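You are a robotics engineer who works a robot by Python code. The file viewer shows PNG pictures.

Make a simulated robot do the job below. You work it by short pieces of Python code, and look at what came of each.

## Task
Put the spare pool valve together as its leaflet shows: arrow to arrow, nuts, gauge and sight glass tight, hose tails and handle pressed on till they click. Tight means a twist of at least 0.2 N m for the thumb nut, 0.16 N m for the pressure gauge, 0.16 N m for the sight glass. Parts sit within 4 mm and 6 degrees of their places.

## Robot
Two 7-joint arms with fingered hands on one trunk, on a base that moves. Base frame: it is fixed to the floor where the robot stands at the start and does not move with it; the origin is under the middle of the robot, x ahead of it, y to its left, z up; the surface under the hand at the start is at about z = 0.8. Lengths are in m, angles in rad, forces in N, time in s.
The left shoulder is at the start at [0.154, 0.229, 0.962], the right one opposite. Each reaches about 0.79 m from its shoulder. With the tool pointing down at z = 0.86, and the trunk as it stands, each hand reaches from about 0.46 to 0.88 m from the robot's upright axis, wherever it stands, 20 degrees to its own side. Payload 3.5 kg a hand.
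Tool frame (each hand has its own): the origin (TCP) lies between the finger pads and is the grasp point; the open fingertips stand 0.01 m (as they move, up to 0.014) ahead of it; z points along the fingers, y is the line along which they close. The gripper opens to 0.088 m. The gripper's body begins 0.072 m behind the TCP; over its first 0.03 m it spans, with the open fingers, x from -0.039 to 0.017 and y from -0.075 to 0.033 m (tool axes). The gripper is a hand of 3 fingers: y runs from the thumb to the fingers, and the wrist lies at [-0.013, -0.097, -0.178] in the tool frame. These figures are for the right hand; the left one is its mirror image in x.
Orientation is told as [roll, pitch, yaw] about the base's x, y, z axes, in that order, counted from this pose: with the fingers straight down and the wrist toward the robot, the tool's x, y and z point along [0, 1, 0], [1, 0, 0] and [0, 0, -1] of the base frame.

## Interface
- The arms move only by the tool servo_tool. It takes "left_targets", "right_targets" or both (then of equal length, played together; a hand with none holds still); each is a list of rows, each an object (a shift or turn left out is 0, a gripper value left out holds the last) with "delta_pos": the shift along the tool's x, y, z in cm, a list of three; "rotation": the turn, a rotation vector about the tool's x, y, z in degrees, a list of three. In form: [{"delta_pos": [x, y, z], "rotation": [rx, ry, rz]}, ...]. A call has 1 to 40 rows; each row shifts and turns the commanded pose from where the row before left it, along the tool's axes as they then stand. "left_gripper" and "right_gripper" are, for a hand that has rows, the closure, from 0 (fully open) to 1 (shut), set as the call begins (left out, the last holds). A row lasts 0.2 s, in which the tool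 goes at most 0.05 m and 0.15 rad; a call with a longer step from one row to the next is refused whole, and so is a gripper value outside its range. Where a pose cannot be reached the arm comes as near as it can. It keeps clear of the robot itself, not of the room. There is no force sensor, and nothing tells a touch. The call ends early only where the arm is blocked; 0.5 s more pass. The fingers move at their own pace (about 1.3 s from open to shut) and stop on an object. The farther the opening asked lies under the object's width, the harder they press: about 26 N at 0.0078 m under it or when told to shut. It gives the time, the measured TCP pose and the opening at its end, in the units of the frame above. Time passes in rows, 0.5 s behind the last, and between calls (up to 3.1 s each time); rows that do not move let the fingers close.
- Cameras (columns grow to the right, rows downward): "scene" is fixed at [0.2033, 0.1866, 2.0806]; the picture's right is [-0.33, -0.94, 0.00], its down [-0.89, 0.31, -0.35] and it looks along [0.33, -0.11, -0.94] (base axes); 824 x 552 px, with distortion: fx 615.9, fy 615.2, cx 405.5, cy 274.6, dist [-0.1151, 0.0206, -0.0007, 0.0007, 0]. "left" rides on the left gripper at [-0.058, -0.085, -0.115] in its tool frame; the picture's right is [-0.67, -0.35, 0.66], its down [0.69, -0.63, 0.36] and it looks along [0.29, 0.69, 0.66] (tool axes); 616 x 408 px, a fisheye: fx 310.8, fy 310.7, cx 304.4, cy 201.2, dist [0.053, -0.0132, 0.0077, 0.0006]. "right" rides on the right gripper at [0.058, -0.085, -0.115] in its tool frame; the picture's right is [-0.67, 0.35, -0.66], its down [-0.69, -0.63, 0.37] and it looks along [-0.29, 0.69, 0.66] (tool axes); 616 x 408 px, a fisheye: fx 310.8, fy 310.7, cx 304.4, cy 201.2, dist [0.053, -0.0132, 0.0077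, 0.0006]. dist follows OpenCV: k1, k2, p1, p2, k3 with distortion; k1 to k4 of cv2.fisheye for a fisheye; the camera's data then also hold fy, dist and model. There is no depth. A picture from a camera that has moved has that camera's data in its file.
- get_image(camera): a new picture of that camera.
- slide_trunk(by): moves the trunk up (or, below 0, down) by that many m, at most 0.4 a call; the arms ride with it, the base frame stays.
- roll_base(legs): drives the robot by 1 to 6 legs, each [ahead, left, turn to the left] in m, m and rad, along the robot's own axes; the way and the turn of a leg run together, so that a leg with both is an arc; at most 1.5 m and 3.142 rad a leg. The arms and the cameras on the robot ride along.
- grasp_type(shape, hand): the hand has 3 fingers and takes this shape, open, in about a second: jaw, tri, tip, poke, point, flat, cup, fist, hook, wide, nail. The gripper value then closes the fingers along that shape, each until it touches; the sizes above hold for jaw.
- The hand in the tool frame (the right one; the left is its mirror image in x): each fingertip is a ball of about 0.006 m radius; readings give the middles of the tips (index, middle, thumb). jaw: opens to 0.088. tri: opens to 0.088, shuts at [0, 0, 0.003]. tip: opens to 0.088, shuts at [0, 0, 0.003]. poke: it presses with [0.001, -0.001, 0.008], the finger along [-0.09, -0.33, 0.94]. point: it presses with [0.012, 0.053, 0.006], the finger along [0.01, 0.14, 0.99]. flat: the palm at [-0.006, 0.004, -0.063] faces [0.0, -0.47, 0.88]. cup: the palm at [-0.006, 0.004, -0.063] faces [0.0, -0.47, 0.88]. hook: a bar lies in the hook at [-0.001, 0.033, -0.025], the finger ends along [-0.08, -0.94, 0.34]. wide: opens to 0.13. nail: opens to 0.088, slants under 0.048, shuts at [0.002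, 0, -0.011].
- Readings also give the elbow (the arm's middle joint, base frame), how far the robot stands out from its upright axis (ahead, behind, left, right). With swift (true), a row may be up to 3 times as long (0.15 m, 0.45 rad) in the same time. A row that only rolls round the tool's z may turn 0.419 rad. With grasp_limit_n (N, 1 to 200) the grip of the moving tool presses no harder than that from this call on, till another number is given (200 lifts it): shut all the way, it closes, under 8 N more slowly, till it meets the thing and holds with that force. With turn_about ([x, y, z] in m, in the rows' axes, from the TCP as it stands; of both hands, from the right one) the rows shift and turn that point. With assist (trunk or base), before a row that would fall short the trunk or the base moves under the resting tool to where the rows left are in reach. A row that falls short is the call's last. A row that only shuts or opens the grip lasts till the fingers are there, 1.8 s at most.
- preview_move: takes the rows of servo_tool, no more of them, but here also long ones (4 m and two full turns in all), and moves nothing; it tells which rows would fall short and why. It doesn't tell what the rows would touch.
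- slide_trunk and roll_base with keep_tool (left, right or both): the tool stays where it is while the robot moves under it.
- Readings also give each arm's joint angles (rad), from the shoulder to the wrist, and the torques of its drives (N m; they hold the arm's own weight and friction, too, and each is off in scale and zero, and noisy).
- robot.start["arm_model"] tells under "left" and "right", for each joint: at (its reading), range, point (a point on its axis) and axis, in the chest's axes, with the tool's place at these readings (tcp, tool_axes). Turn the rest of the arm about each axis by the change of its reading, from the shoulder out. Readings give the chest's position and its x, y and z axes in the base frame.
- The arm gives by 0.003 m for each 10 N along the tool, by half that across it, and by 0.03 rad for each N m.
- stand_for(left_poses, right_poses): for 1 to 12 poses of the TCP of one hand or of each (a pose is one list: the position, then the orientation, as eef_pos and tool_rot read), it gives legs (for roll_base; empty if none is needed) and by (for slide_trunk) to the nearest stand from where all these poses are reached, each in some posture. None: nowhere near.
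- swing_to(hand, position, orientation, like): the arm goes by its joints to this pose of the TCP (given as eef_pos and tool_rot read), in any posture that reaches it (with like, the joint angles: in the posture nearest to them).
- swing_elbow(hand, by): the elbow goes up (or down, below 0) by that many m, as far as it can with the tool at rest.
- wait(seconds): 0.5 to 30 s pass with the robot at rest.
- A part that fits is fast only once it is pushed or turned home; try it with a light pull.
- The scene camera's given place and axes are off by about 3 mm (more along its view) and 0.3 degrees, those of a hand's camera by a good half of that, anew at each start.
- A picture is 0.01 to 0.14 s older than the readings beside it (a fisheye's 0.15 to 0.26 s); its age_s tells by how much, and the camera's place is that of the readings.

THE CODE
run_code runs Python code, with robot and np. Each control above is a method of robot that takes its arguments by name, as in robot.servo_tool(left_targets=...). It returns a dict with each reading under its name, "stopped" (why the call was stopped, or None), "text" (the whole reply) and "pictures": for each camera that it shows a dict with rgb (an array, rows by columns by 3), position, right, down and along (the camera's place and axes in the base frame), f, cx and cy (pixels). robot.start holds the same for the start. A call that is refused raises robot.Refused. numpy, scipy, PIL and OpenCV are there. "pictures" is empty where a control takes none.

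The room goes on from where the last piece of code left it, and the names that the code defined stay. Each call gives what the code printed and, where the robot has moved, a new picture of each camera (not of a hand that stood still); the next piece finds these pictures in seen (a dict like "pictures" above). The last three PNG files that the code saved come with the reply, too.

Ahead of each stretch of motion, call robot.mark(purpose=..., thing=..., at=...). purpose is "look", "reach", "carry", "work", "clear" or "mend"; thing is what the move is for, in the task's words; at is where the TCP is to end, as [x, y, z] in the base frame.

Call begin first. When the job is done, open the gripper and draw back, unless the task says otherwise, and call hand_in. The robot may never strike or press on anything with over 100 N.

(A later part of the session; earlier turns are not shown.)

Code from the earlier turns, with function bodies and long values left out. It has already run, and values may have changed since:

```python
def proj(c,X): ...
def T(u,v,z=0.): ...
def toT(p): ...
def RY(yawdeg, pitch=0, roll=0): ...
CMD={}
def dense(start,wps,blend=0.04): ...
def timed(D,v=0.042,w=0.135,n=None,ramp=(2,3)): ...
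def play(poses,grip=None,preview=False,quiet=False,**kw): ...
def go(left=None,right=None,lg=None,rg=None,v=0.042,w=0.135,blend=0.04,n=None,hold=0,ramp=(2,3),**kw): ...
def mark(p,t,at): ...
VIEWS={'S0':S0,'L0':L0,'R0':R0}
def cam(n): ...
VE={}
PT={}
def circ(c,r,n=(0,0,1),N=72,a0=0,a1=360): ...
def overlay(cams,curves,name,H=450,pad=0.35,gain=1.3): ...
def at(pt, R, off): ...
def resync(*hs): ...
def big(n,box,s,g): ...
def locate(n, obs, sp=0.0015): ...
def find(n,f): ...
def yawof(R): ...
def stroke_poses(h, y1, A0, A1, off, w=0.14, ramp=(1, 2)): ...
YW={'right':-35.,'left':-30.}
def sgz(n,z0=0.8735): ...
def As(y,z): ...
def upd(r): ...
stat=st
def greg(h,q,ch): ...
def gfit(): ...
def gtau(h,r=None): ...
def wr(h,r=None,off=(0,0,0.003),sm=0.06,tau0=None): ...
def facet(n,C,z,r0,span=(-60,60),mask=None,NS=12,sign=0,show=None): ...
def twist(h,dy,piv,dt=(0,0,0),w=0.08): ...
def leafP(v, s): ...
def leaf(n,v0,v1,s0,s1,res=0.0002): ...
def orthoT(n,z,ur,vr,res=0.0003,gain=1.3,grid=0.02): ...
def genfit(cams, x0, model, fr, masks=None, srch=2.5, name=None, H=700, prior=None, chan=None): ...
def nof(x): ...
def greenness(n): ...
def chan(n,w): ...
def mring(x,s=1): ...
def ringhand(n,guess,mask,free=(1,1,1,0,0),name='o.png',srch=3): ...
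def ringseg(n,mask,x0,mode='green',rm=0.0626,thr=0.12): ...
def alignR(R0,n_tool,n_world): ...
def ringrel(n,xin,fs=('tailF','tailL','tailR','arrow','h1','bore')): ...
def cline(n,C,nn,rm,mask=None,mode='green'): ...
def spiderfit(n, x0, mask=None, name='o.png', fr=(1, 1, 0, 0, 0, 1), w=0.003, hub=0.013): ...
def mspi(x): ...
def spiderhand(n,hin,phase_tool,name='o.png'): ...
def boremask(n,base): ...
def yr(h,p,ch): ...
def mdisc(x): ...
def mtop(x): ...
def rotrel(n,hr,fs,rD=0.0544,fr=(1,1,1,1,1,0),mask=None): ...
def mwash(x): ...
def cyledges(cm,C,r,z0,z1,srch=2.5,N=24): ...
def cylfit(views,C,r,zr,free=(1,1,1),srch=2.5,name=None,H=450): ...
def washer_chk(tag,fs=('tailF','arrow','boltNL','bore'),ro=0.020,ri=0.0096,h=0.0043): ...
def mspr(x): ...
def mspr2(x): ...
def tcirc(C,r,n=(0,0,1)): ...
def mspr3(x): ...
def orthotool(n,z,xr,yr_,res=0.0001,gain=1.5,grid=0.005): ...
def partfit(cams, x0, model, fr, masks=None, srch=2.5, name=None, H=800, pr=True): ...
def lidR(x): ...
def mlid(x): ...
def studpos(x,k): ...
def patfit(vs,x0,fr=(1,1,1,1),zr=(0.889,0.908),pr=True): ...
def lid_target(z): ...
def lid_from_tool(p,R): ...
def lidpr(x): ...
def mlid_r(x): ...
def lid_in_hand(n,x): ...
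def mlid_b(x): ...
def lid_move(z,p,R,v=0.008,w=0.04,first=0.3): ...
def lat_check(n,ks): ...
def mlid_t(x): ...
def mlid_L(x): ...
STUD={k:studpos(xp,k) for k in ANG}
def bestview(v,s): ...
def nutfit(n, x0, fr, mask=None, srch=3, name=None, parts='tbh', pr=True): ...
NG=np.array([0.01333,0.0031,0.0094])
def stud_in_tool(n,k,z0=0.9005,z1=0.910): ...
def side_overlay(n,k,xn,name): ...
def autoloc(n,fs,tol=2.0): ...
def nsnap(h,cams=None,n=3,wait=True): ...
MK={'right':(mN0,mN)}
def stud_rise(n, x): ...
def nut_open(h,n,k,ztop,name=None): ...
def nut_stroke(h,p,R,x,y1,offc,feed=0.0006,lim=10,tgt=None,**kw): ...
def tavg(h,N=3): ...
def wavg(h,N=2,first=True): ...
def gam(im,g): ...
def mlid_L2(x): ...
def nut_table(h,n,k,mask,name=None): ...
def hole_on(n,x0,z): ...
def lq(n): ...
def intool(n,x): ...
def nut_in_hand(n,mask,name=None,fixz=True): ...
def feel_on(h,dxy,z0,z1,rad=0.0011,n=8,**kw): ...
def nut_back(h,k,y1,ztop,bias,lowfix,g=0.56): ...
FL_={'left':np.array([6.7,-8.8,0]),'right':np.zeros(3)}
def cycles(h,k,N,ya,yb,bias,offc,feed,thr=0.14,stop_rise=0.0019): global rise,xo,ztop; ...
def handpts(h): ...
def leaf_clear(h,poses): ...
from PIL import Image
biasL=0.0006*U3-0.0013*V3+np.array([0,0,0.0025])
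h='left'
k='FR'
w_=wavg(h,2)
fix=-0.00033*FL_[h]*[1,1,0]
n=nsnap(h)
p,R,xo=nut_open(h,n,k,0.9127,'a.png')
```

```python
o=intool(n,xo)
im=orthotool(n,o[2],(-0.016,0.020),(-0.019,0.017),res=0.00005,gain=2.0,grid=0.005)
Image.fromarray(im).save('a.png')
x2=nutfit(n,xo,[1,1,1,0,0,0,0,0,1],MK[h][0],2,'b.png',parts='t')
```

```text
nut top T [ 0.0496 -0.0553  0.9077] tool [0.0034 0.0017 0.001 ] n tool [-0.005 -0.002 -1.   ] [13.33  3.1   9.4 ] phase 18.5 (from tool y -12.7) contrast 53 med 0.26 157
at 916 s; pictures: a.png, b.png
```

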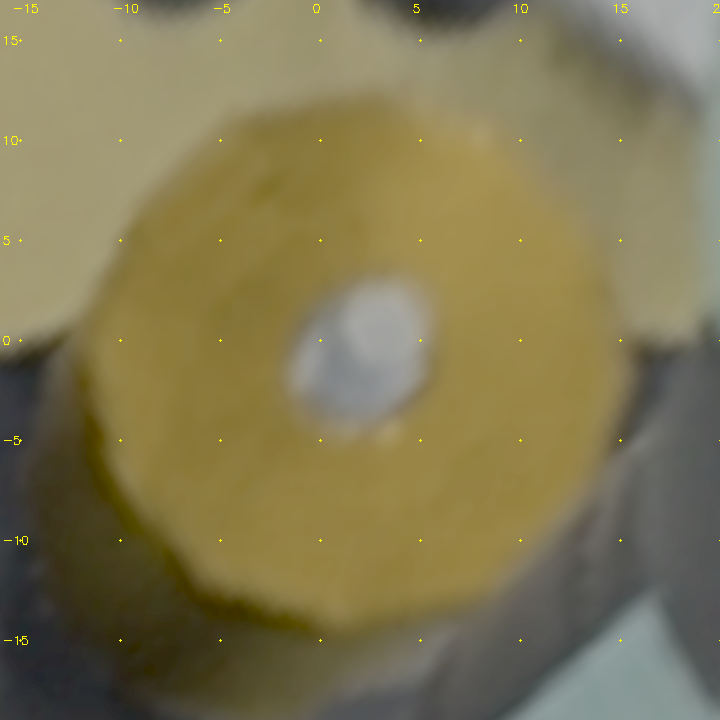

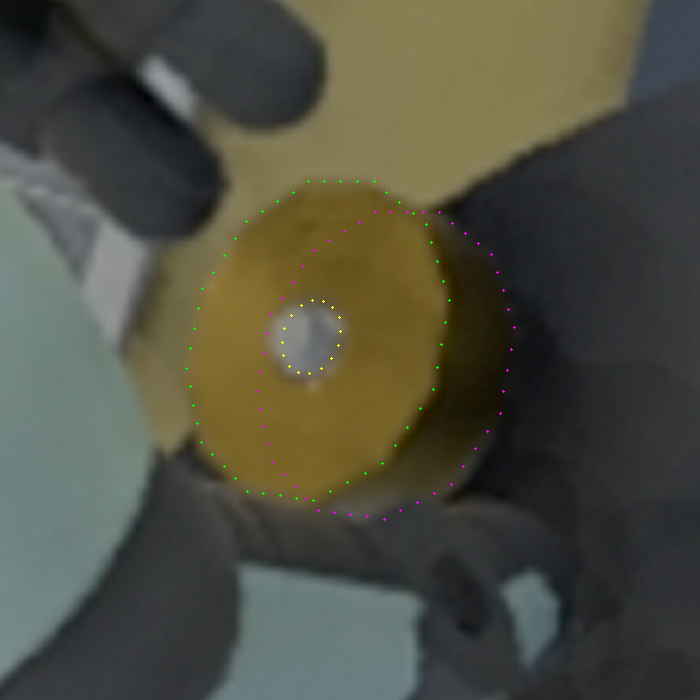

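```python
def tighten(h,o,ph,dy=28,tz=-0.0038,lim=26,piv=None,feed=0.0006,N=2):
    # o: nut top in tool, ph: flat phase from tool y
    sx=-1 if h=='right' else 1;resync(h);cp,cR=CMD[h];y0=yawof(cR);YW[h]=y0+360*round((YW[h]-y0)/360)
    C=cp+cR@np.array(o);y1=YW[h]+ph;tg=np.array([0.0014*sx,-0.001,tz]);p1=at(C,RY(y1),tg)
    mark('work','thumb nut',p1)
    if abs(ph)>3:
        go(**{h:[(p1,RY(y1))]},quiet=True,ramp=(0,1));YW[h]=y1;pre=[]
    else:
        y1=YW[h];p1=at(C,RY(y1),tg);pre=[(p1,RY(y1))]
    piv=np.array(piv if piv is not None else (0.0015*sx,-0.001,0));A=p1+RY(y1)@piv
    r=play({h:pre+[(p1,RY(y1))]+stroke_poses(h,y1-dy,A,A-[0,0,feed],piv,w=0.08,ramp=(0,1))},{h:1.0},quiet=True,grasp_limit_n=lim)
    stat(h);w_=wavg(h,N);FL_[h]=w_[:3];return w_
w_=tighten('left',intool(n,xo),-13,28,tz=-0.0038)
n=nsnap(h,wait=False);Image.fromarray(big(n,(270,210,370,310),7,1.8)).save('b.png')
```

```text
yaw -81 tau [10.72, 2.5, 4.81, -4.7, -0.63, 0.3, 0.02] dev [-0.1 -1.4  1.5] tips [[-2.8, 13.2], [8.7, 12.8], [-6.9, -14.9]]
  F [ 4.  -2.1  0.5] Ftool [ 4.3  1.4 -0.5] M [-0.   -0.   -0.19] sdMz 0.05 chi2 [0.7]
at 921 s; pictures: scene, left, b.png
```

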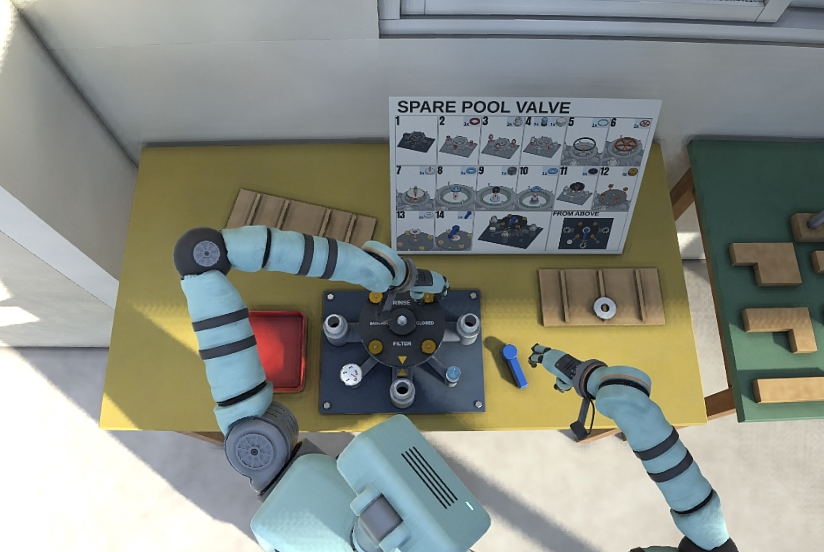

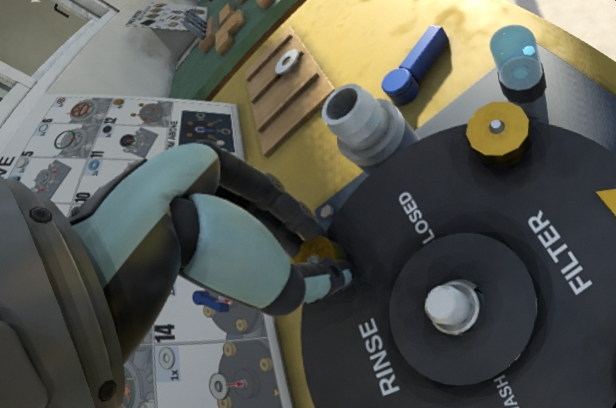

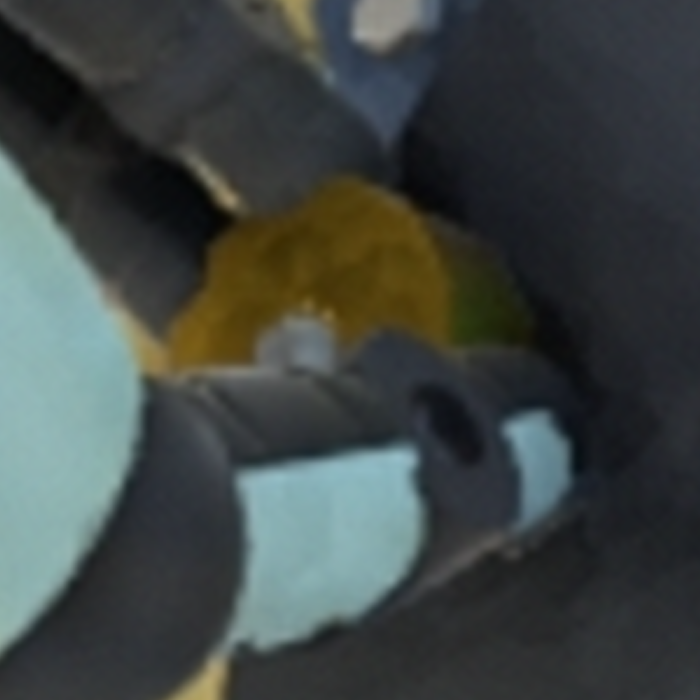

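```python
r=twist(h,14,(0.0,-0.001,0),dt=(-0.0005,-0.0002,0.0004))
w_=wavg(h,3);FL_[h]=w_[:3]
n=nsnap(h,wait=False);Image.fromarray(big(n,(270,210,370,310),7,1.8)).save('b.png')
```

```text
yaw -95 tau [10.54, 2.26, 5.45, -4.66, -0.68, 0.49, -0.14] dev [-2.4  0.2  0.3] tips [[-2.8, 13.2], [9.2, 13.8], [-2.5, -16.9]]
  F [ 4.  -3.4 -0.1] Ftool [5.  1.5 0.1] M [-0.   0.  -0.3] sdMz 0.05 chi2 [0.3]
at 924 s; pictures: scene, left, b.png
```

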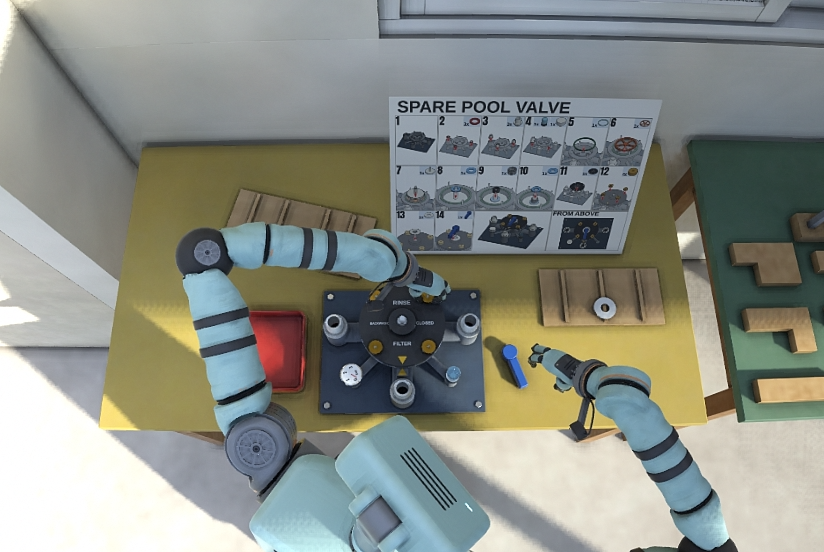

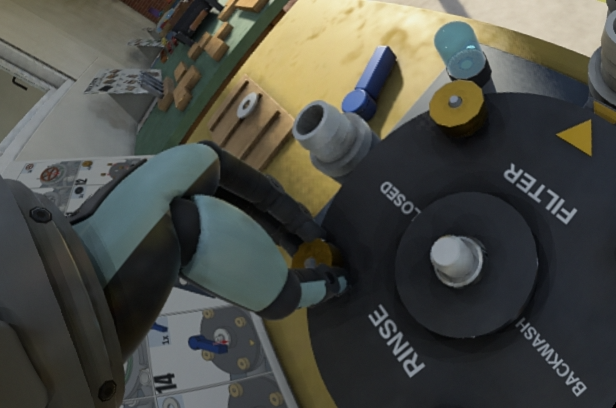

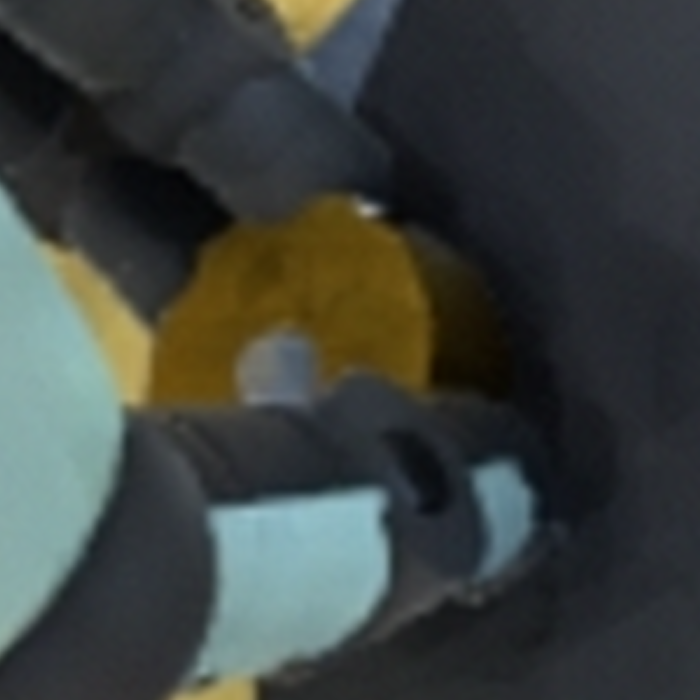

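```python
print([k_ for k_ in VIEWS if k_[0]=='L'][-14:])
def phase_of(n,k,name=None):
    x=nutfit(n,np.r_[STUD[k][:2],0.9127,0,0,NG,0],[1,1,0,0,0,0,0,0,1],None,5,pr=False,parts='t')
    return nutfit(n,x,[1,1,1,0,0,0,0,0,1],None,2,name,parts='t')
x1=phase_of('L243','FL','a.png');x2=phase_of('L250','NR','b.png');x3=phase_of('L243','NL','c.png')
```

```text
['L239', 'L240', 'L241', 'L242', 'L243', 'L244', 'L245', 'L246', 'L247', 'L248', 'L249', 'L250', 'L251', 'L252']
nut top T [0.0492 0.0493 0.9097] tool [-0.0754 -0.0682 -0.0019] n tool [ 0.015  0.006 -1.   ] [13.33  3.1   9.4 ] phase 4.5 (from tool y 13.3) contrast 238 med 0.1 180
nut top T [-0.057  -0.0547  0.9098] tool [-0.0648 -0.0803 -0.0006] n tool [-0.005 -0.002 -1.   ] [13.33  3.1   9.4 ] phase 26.5 (from tool y -4.7) contrast 244 med 0.08 180
nut top T [-0.0556  0.0497  0.9096] tool [-0.1429  0.012  -0.0023] n tool [ 0.015  0.006 -1.   ] [13.33  3.1   9.4 ] phase 0.0 (from tool y 8.8) contrast 89 med 0.27 173
at 924 s; pictures: a.png, b.png, c.png
```

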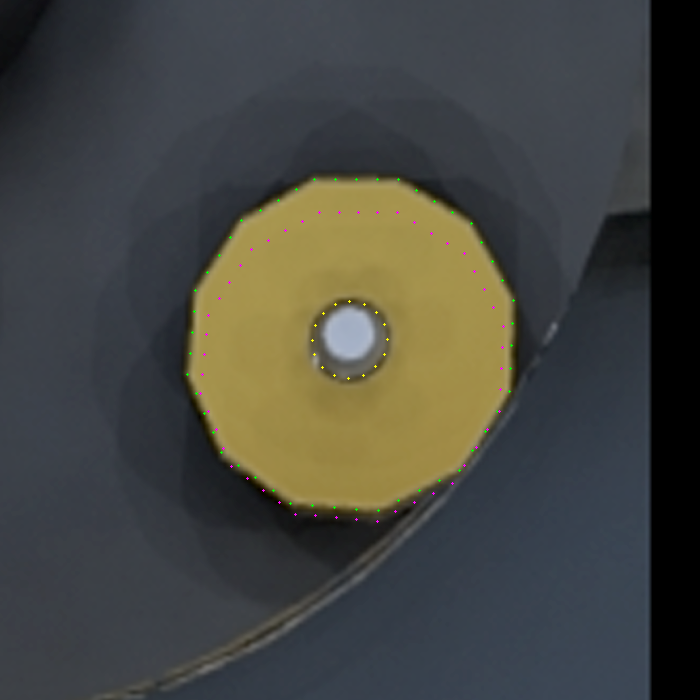

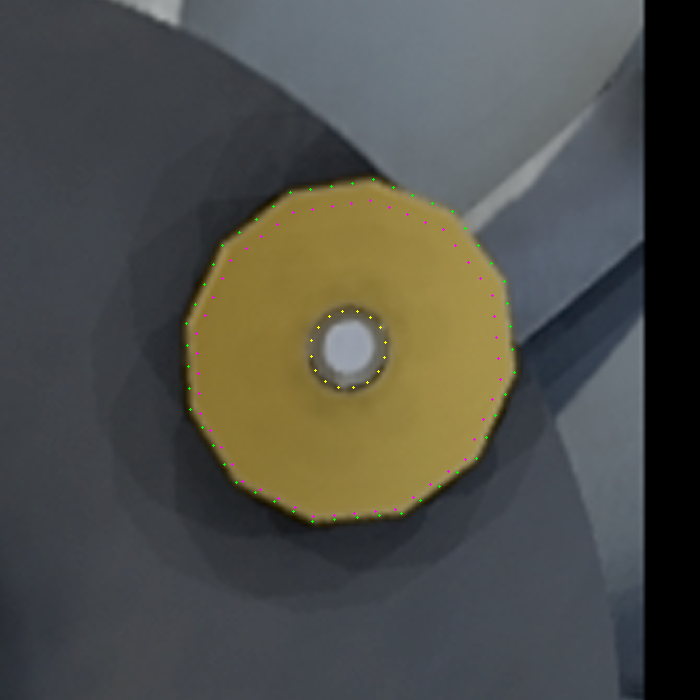

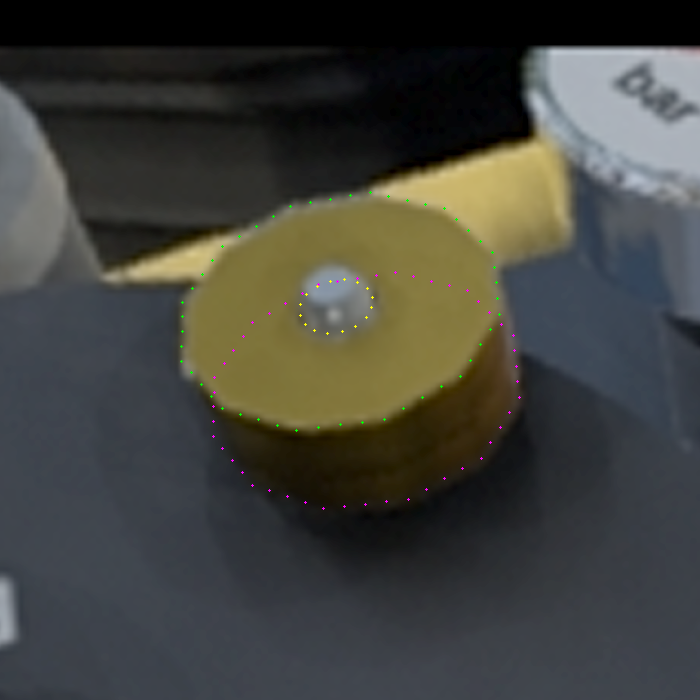

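```python
h='left';fix=-0.00033*FL_[h]*[1,1,0];resync(h);cp,cR=CMD[h];y1=-66.8
p1=at(STUD['FL']+[0,0,0.9127],RY(y1),[0.0014,-0.001,-0.0033])+biasL
mark('reach','thumb nut',p1)
P=[(cp+fix*0.7,cR),(cp+fix,cR)]
CMD_save=CMD[h];CMD[h]=P[-1]
D=dense(P[-1],[(cp+fix+[0,0,0.026],cR),(p1+[0,0,0.026],RY(y1)),(p1,RY(y1))],0.012);P+=timed(D,0.022,0.12,None,(1,3));CMD[h]=CMD_save
print(len(P),min(p_[2] for p_,_ in P[4:-5]),leaf_clear(h,P))
r=play({h:P},{h:0.56});YW[h]=y1;FL_[h]=np.zeros(3)
FS=['tailR','topNR','topNL','topFR','tailF','tailL']
n=nsnap(h);p,R,xo=nut_open(h,n,'FL',0.9127,'a.png')
```

```text
11 0.9356116221840037 (np.float64(0.14), 10, 1)
t 926.7 stopped None
left p [0.5874 0.1079 0.9131] T [0.0472 0.0444] rpyT [  0.3   0.  -66.8] dev mm [-0.2 -1.8  1.2] deg [ 0.02 -0.29 -0.04] w 0.039
   q [ 2.204  1.756 -2.063  2.349  1.583 -0.754  0.724] elb [0.6294, 0.4812, 1.184] tau [6.45, -1.21, 4.41, -2.08, -0.13, 0.47, 0.22]
L253 corr [-2.1  2.  -2.7] [0.11 0.   0.02] {'tailR': 3.2, 'topNR': 1.9, 'topNL': 0.2}
  tool [0.592  0.1104 0.9111] [0.0508 0.0482]
nut top T [0.0493 0.0526 0.9136] tool [ 0.0004 -0.0046 -0.0025] n tool [ 0.003  0.002 -1.   ] [13.33  3.1   9.4 ] phase 4.5 (from tool y 0.3) contrast 97 med 0.28 146
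  stud tip over nut top -2.0 mm (28)
at 927 s; pictures: scene, left, a.png
```

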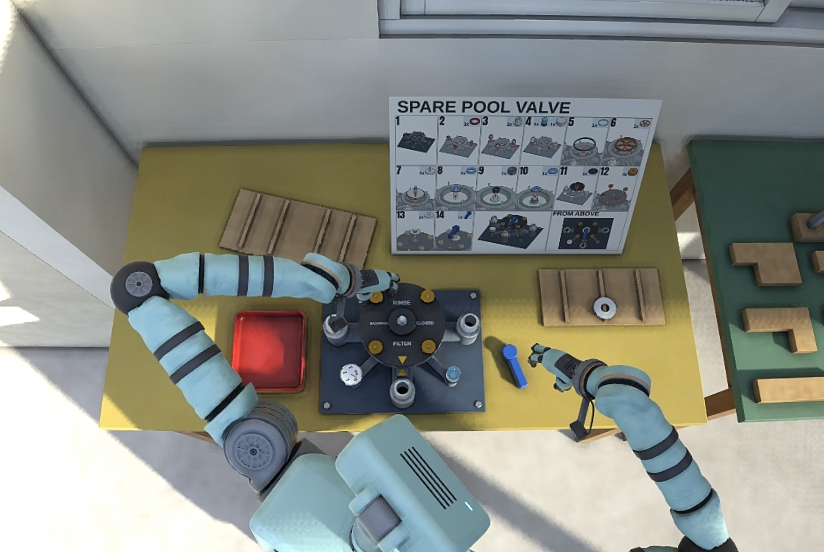

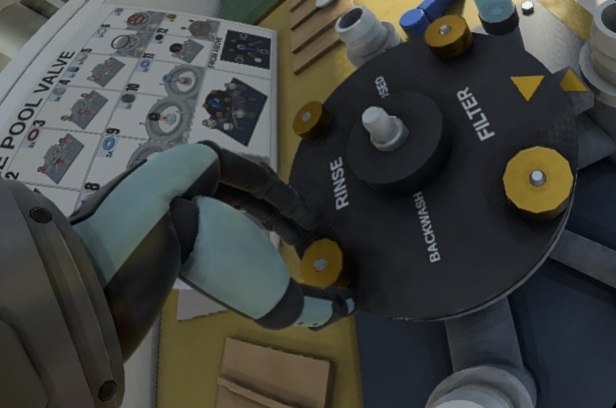

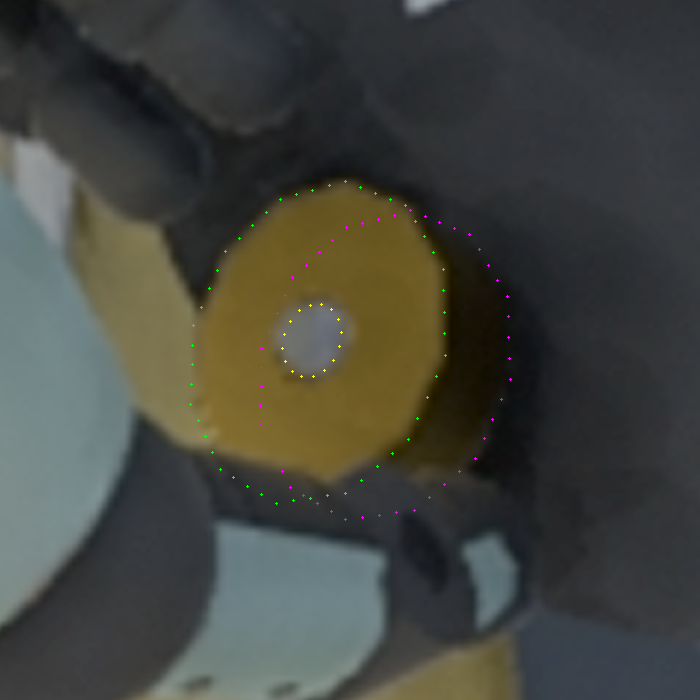

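```python
for k_ in STUD:PT['n'+k_]=STUD[k_]+[0,0,0.9127]
NG2=np.array(NG,float).copy();NG2[0]=0.0131
def loc_nuts(n,ks,held=None,extra=(),name=None):
    h={'L':'left','R':'right'}[n[0]];VE[n]=np.zeros(6);X={}
    for it in range(2):
        o={}
        for k in ks:
            x=X.get(k,np.r_[PT['n'+k],0,0,NG2,0]) if it==0 else np.r_[PT['n'+k],0,0,NG2,0];m=MK[h][0] if k==held else None
            x=nutfit(n,x,[1,1,0,0,0,0,0,0,1],m,6 if it==0 else 2.5,pr=False,parts='t');x=nutfit(n,x,[1,1,0,0,0,0,0,0,1],m,2,pr=False,parts='t');X[k]=x;o['n'+k]=proj(cam(n),x[:3])
        for f in extra:o[f]=find(n,f)
        p,R=locate(n,o)
    cs=[]
    for k in ks:
        X[k]=nutfit(n,np.r_[PT['n'+k],0,0,NG2,0],[1,1,0,0,0,0,0,0,1],MK[h][0] if k==held else None,2,parts='t');cs.append(circ(X[k][:3],0.0133,N=36))
    if name:overlay([cam(n)],cs,name,900,0.1,1.5)
    return p,R,X
p,R,X=loc_nuts(n,['FL','NL','NR','FR'],'FL',name='a.png')
```

```text
L253 corr [-0.1 -2.1 -1.9] [ 0.01 -0.06 -0.03] {'nFL': 0.2, 'nNL': 0.1, 'nNR': 0.2, 'nFR': 0.4}
  tool [0.5885 0.1078 0.9107] [0.0483 0.0447]
L253 corr [-0.2 -2.1 -2.1] [-0.02 -0.03 -0.02] {'nFL': 0.3, 'nNL': 0.3, 'nNR': 0.3, 'nFR': 0.3}
  tool [0.5886 0.108  0.9108] [0.0482 0.0449]
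nut top T [0.0471 0.0488 0.9127] tool [ 0.0005 -0.004  -0.0019] n tool [ 0.004  0.001 -1.   ] [13.1  3.1  9.4] phase 5.5 (from tool y 1.1) contrast 90 med 0.25 133
nut top T [-0.0566  0.0493  0.9127] tool [-0.0947 -0.0452 -0.0023] n tool [ 0.004  0.001 -1.   ] [13.1  3.1  9.4] phase 29.0 (from tool y -5.4) contrast 186 med 0.21 180
nut top T [-0.0569 -0.0548  0.9127] tool [-0.1358  0.0505 -0.0024] n tool [ 0.004  0.001 -1.   ] [13.1  3.1  9.4] phase 28.0 (from tool y -6.4) contrast 80 med 0.22 177
nut top T [ 0.0467 -0.0545  0.9127] tool [-0.0404  0.0908 -0.002 ] n tool [ 0.004  0.001 -1.   ] [13.1  3.1  9.4] phase 0.0 (from tool y -4.4) contrast 71 med 0.22 180
at 927 s; pictures: a.png
```

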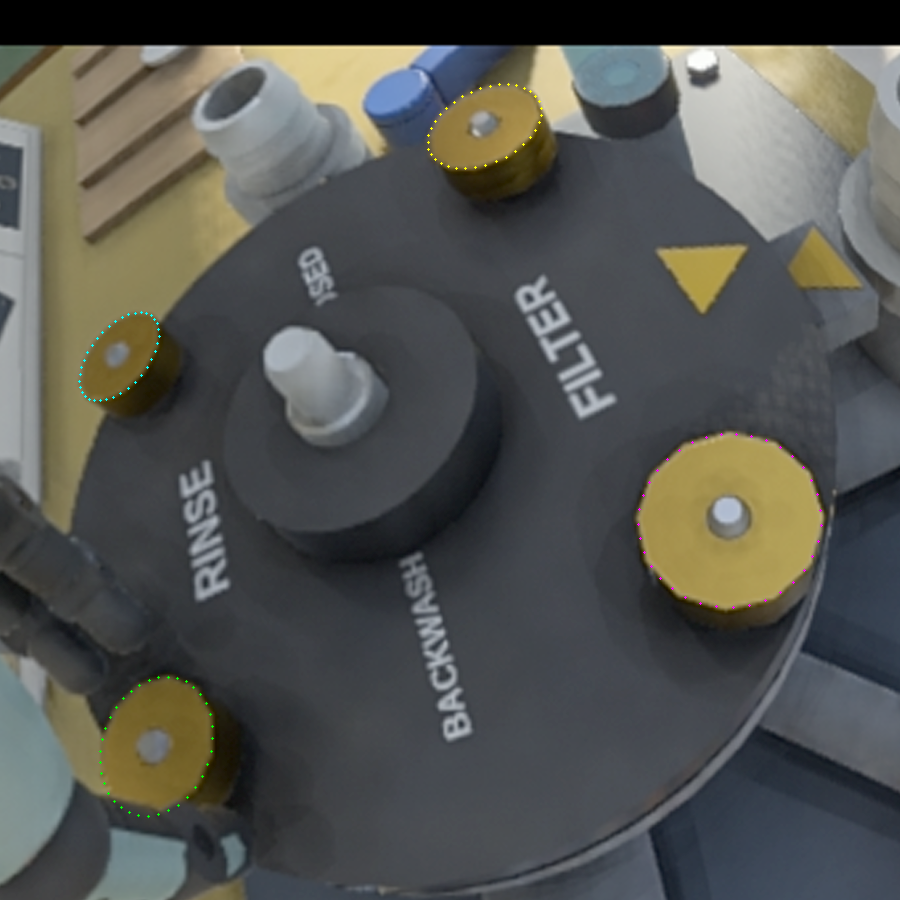

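```python
def tighten(h,o,ph,dy=28,tz=-0.0038,lim=26,piv=None,feed=0.0006,N=2):
    sx=-1 if h=='right' else 1;resync(h);cp,cR=CMD[h];y0=yawof(cR);YW[h]=y0+360*round((YW[h]-y0)/360)
    C=cp+cR@np.array(o);y1=YW[h]+ph;tg=np.array([0.0014*sx,-0.001,tz]);p1=at(C,RY(y1),tg)
    mark('work','thumb nut',p1)
    if abs(ph)>3 or np.linalg.norm(p1-cp)>0.002:
        go(**{h:[(p1,RY(y1))]},quiet=True,ramp=(0,1));YW[h]=y1;pre=[]
    else:
        y1=YW[h];p1=at(C,RY(y1),tg);pre=[(p1,RY(y1))]
    piv=np.array(piv if piv is not None else (0.001*sx,-0.001,0));A=p1+RY(y1)@piv
    r=play({h:pre+[(p1,RY(y1))]+stroke_poses(h,y1-dy,A,A-[0,0,feed],piv,w=0.08,ramp=(0,1))},{h:1.0},quiet=True,grasp_limit_n=lim)
    stat(h);w_=wavg(h,N);FL_[h]=w_[:3];return w_
w_=tighten('left',intool(n,X['FL']),1.0,34,tz=-0.0036)
n=nsnap(h,wait=False);Image.fromarray(big(n,(270,210,370,310),7,1.8)).save('b.png')
```

```text
yaw -100 tau [7.14, -1.38, 4.83, -2.39, 0.02, 0.52, 0.14] dev [0.7 0.3 1.6] tips [[-3.2, 13.8], [10.1, 12.9], [-4.8, -16.0]]
  F [ 0.7 -3.3 -2.1] Ftool [2.2 2.6 2.1] M [ 0.   -0.   -0.14] sdMz 0.05 chi2 [0.4]
at 932 s; pictures: scene, left, b.png
```

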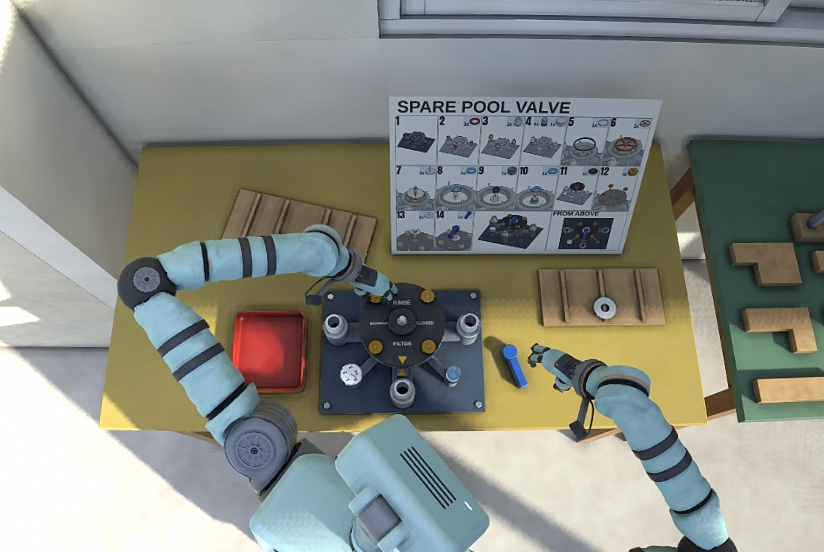

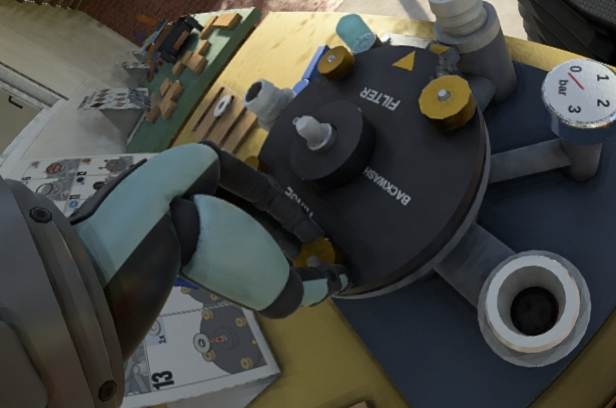

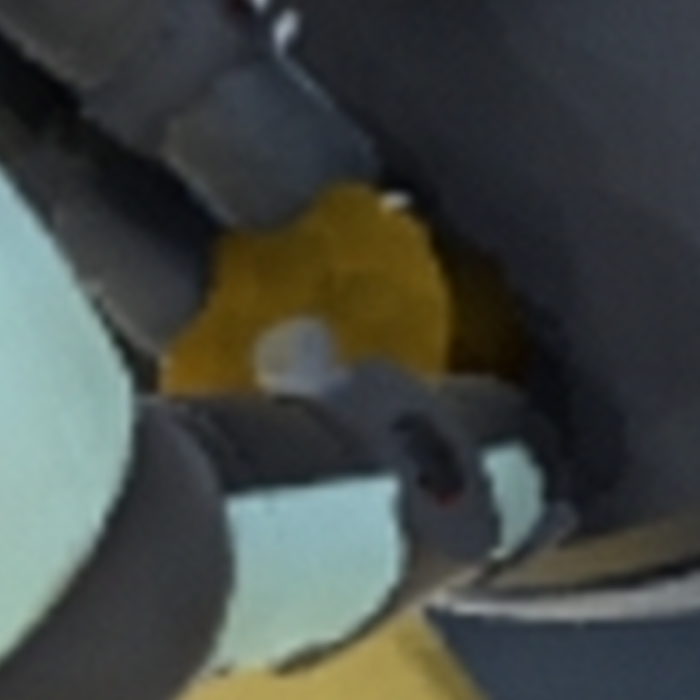

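```python
r=twist(h,22,(0.0005,-0.001,0),dt=(-0.0003,-0.0004,0.0003))
w_=wavg(h,3);FL_[h]=w_[:3]
n=nsnap(h,wait=False);Image.fromarray(big(n,(270,210,370,310),7,1.8)).save('b.png')
```

```text
yaw -122 tau [9.45, -0.38, 5.81, -3.0, 0.27, 0.97, -0.07] dev [-0.9  1.4  1.7] tips [[-2.4, 14.4], [9.9, 14.0], [-0.7, -15.2]]
  F [ 0.  -6.5 -1.6] Ftool [5.  4.1 1.7] M [-0.   -0.   -0.32] sdMz 0.05 chi2 [0.3]
at 935 s; pictures: scene, left, b.png
```

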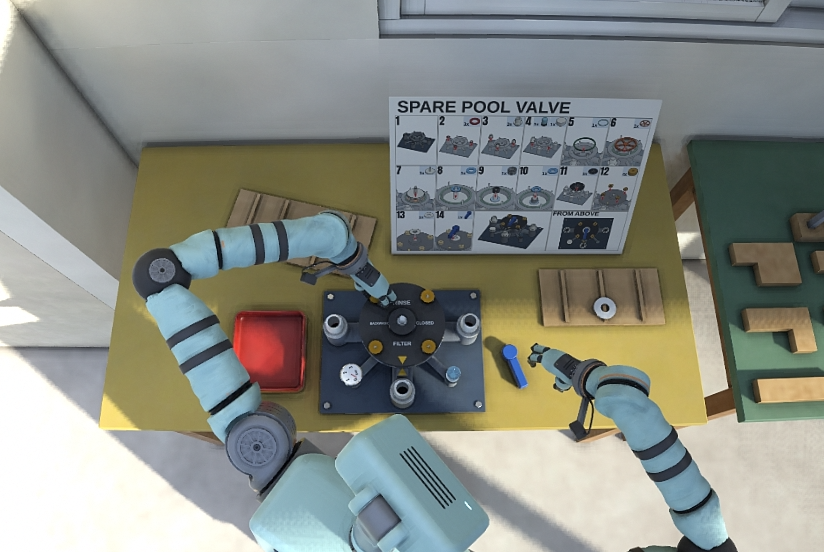

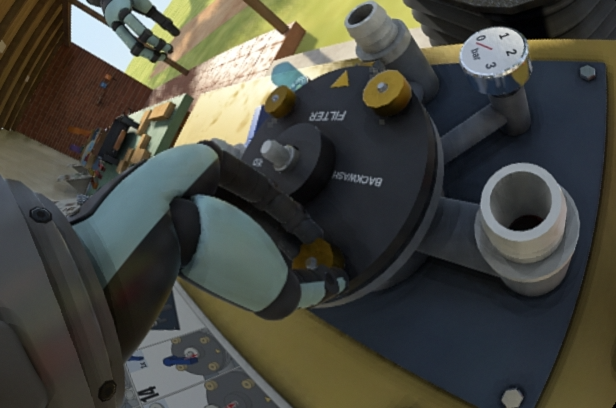

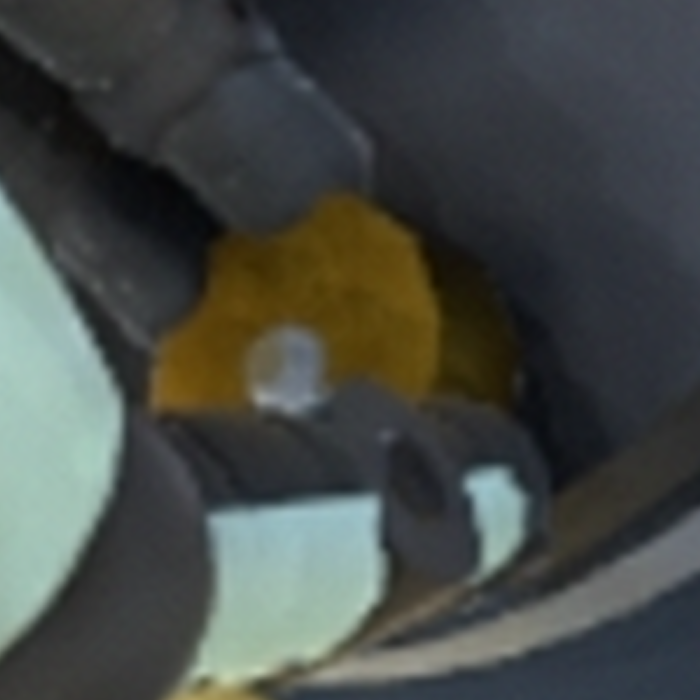

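```python
h='left';fix=-0.00033*FL_[h]*[1,1,0];resync('left','right');cp,cR=CMD[h]
pL=T(0.05,0.23,0.985);PL=[(cp+fix*0.7,cR),(cp+fix,cR)]
PL+=timed(dense(PL[-1],[(cp+fix+[0,0,0.045],cR),(pL,RY(-85))],0.02),0.035,0.12,None,(2,3))
y1=75.7;p1=at(STUD['NR']+[0,0,0.9127],RY(y1),[-0.0014,-0.001,-0.0030])
PR=timed(dense(CMD['right'],[(p1+[0,0,0.05],RY(y1)),(p1,RY(y1))],0.025),0.035,0.12,None,(2,5))
PR=[CMD['right']]*2+PR
print(len(PL),len(PR),leaf_clear('left',PL),leaf_clear('right',PR));print([ (toT(p_)).round(3).tolist() for p_,_ in PR[-7:]])
r=play({'left':PL,'right':PR},preview=True)
```

```text
11 14 (np.float64(0.155), 0, 2) (np.float64(0.234), 13, 1)
[[-0.079, -0.116, 0.967], [-0.069, -0.087, 0.964], [-0.061, -0.063, 0.958], [-0.058, -0.054, 0.941], [-0.058, -0.053, 0.925], [-0.058, -0.053, 0.915], [-0.058, -0.053, 0.91]]
14 rows: every row is in reach
left fingertips at the last pose, as now bent (base frame): [[0.648, 0.267, 0.982], [0.659, 0.264, 0.981], [0.656, 0.295, 0.982]]
right fingertips at the last pose, as now bent (base frame): [[0.468, 0.076, 0.906], [0.479, 0.068, 0.905], [0.441, 0.025, 0.907]]
at 935 s; pictures: scene
```

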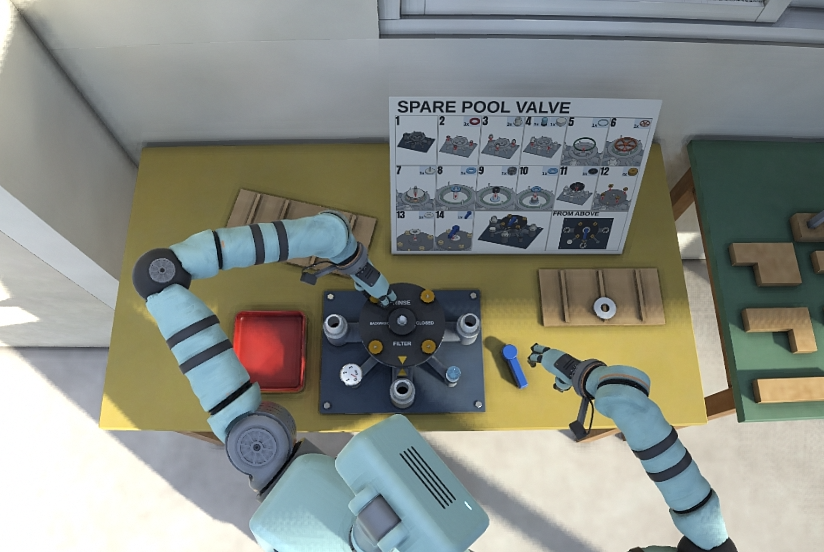

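```python
mark('reach','thumb nut',p1)
r=play({'left':PL,'right':PR},{'left':0.5,'right':0.54});YW['left']=-85;YW['right']=y1;FL_['left']=np.zeros(3);FL_['right']=np.zeros(3)
h='right';n=nsnap(h,'RL');wr(h)
p,R,X=loc_nuts(n,['NR','NL'],'NR',extra=[],name='a.png')
```

```text
t 938.1 stopped None
left p [0.6535 0.2802 0.9837] T [0.0545 0.2288] rpyT [ -0.2  -0.2 -85.8] dev mm [ 3.9 -2.6 -1.3] deg [-0.18  0.22 -0.75] w 0.0433
   q [ 2.176  2.354 -1.792  2.143  2.615 -1.428 -0.342] elb [0.5394, 0.6169, 1.1231] tau [2.06, -3.27, 4.66, -2.31, 0.19, 0.4, 0.18]
right p [0.4567 0.0508 0.9082] T [-0.0583 -0.0516] rpyT [ 0.2  0.1 75.8] dev mm [ 0.2  1.6 -1.5] deg [0.05 0.18 0.12] w 0.0408
   q [ 1.6    0.496 -1.047  1.702  2.101 -1.403 -0.033] elb [0.1614, -0.1681, 1.0361] tau [15.04, 3.83, 9.48, 0.58, 0.1, 0.28, -0.02]
  F [-0.2 -0.2  0.4] Ftool [ 0.1 -0.3 -0.4] M [ 0.   -0.    0.01] sdMz 0.06 chi2 [0.1]
R256 corr [ 0.3 -0.9 -0.8] [0.03 0.02 0.01] {'nNR': 0.0, 'nNL': 0.1}
  tool [0.4568 0.0504 0.9091] [-0.0581 -0.052 ]
R256 corr [ 0.3 -0.8 -1.3] [0.04 0.01 0.  ] {'nNR': 0.1, 'nNL': 0.1}
  tool [0.4566 0.0501 0.9094] [-0.0582 -0.0523]
nut top T [-0.057  -0.0545  0.9127] tool [-0.0017 -0.0018 -0.0033] n tool [ 0.002 -0.004 -1.   ] [13.1  3.1  9.4] phase 26.5 (from tool y -0.5) contrast 39 med 0.41 128
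nut top T [-0.0566  0.0491  0.9127] tool [ 0.0235  0.0986 -0.0037] n tool [ 0.002 -0.004 -1.   ] [13.1  3.1  9.4] phase 29.5 (from tool y 2.5) contrast 17 med 0.41 174
at 939 s; pictures: scene, right, left, a.png
```

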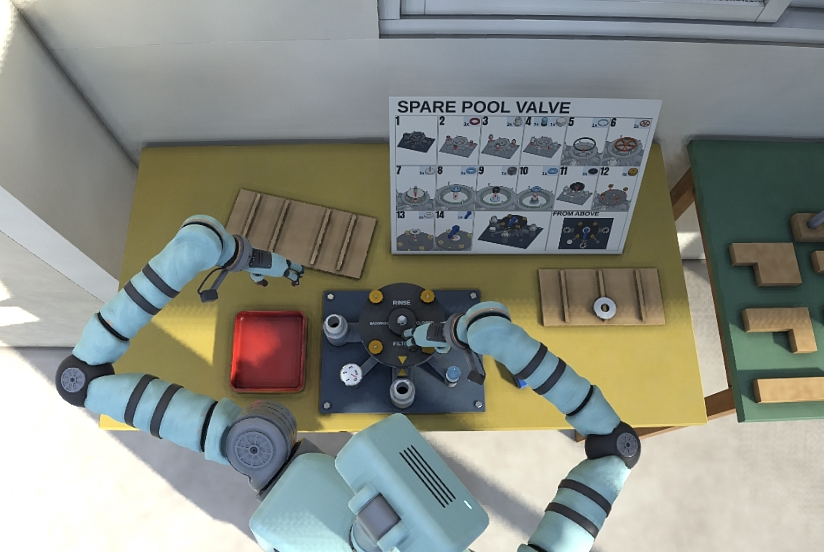

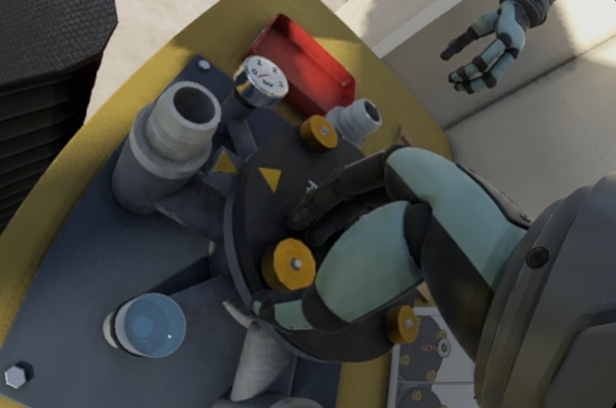

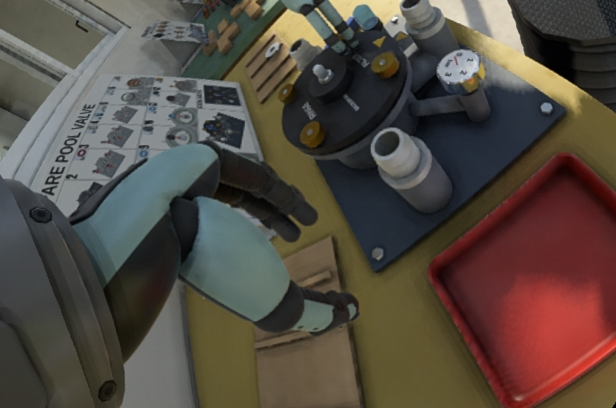

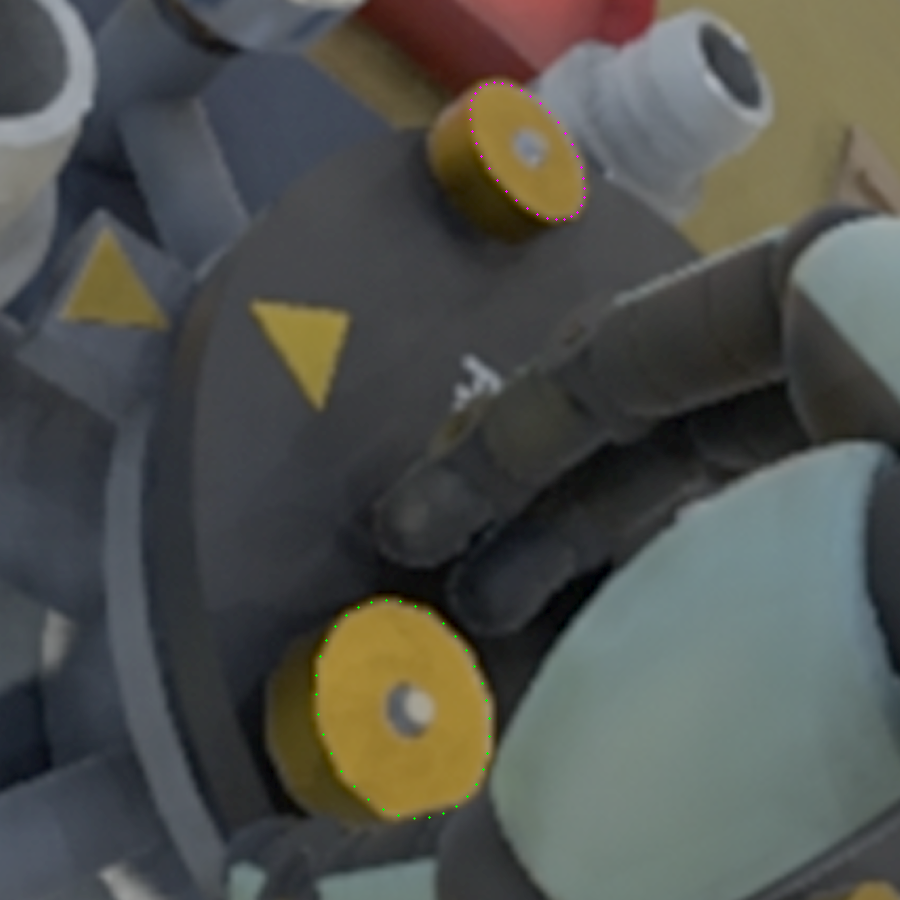

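```python
w_=tighten('right',intool(n,X['NR']),0,60,tz=-0.0036,piv=(-0.002,-0.001,0),N=1)
n=nsnap(h,wait=False);Image.fromarray(big(n,(240,210,340,310),7,1.5)).save('b.png')
```

```text
yaw 16 tau [14.17, 3.18, 10.39, -0.64, -0.65, 0.2, -0.03] dev [ 0.9 -0.1  0.9] tips [[4.6, 11.4], [-9.2, 12.8], [-2.7, -16.5]]
  F [2.  0.8 2.2] Ftool [ 0.9  1.9 -2.1] M [0.   0.   0.01] sdMz 0.05 chi2 [2.1]
at 943 s; pictures: scene, right, b.png
```

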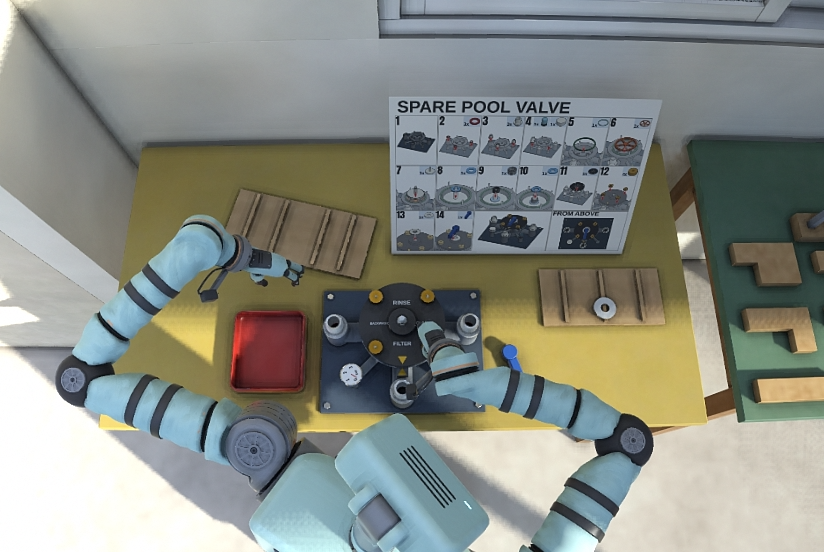

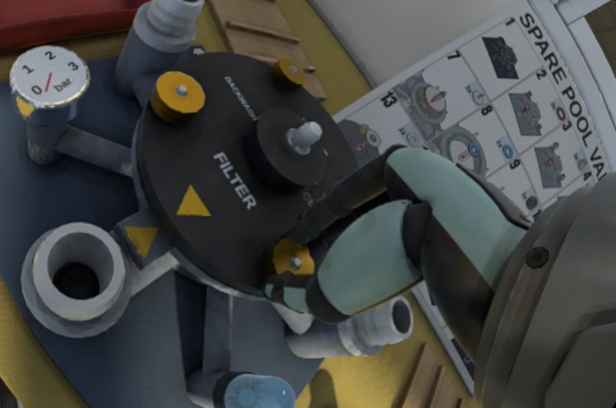

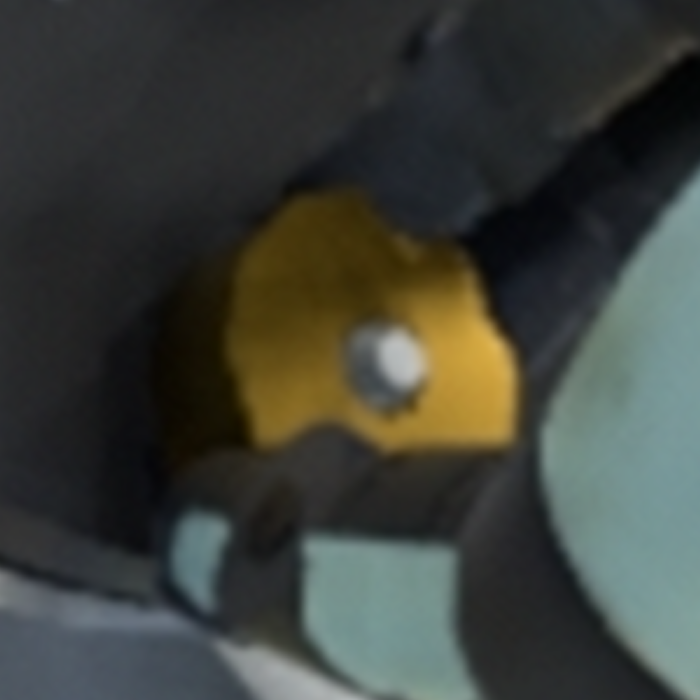

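```python
r=twist(h,40,(-0.002,-0.001,0),dt=(-0.0002,-0.0004,0.0010))
w_=wavg(h,1);FL_[h]=w_[:3]
n=nsnap(h,wait=False);Image.fromarray(big(n,(240,210,340,310),7,1.5)).save('b.png')
```

```text
yaw -24 tau [14.06, 5.94, 8.88, -1.66, -0.8, -0.83, 0.14] dev [-0.6 -0.1  1.5] tips [[7.9, 10.4], [-8.7, 11.8], [-3.6, -15.8]]
  F [ 0.4 -2.   2.4] Ftool [-1.2  1.7 -2.4] M [-0.   -0.   -0.21] sdMz 0.05 chi2 [1.2]
at 946 s; pictures: scene, right, b.png
```

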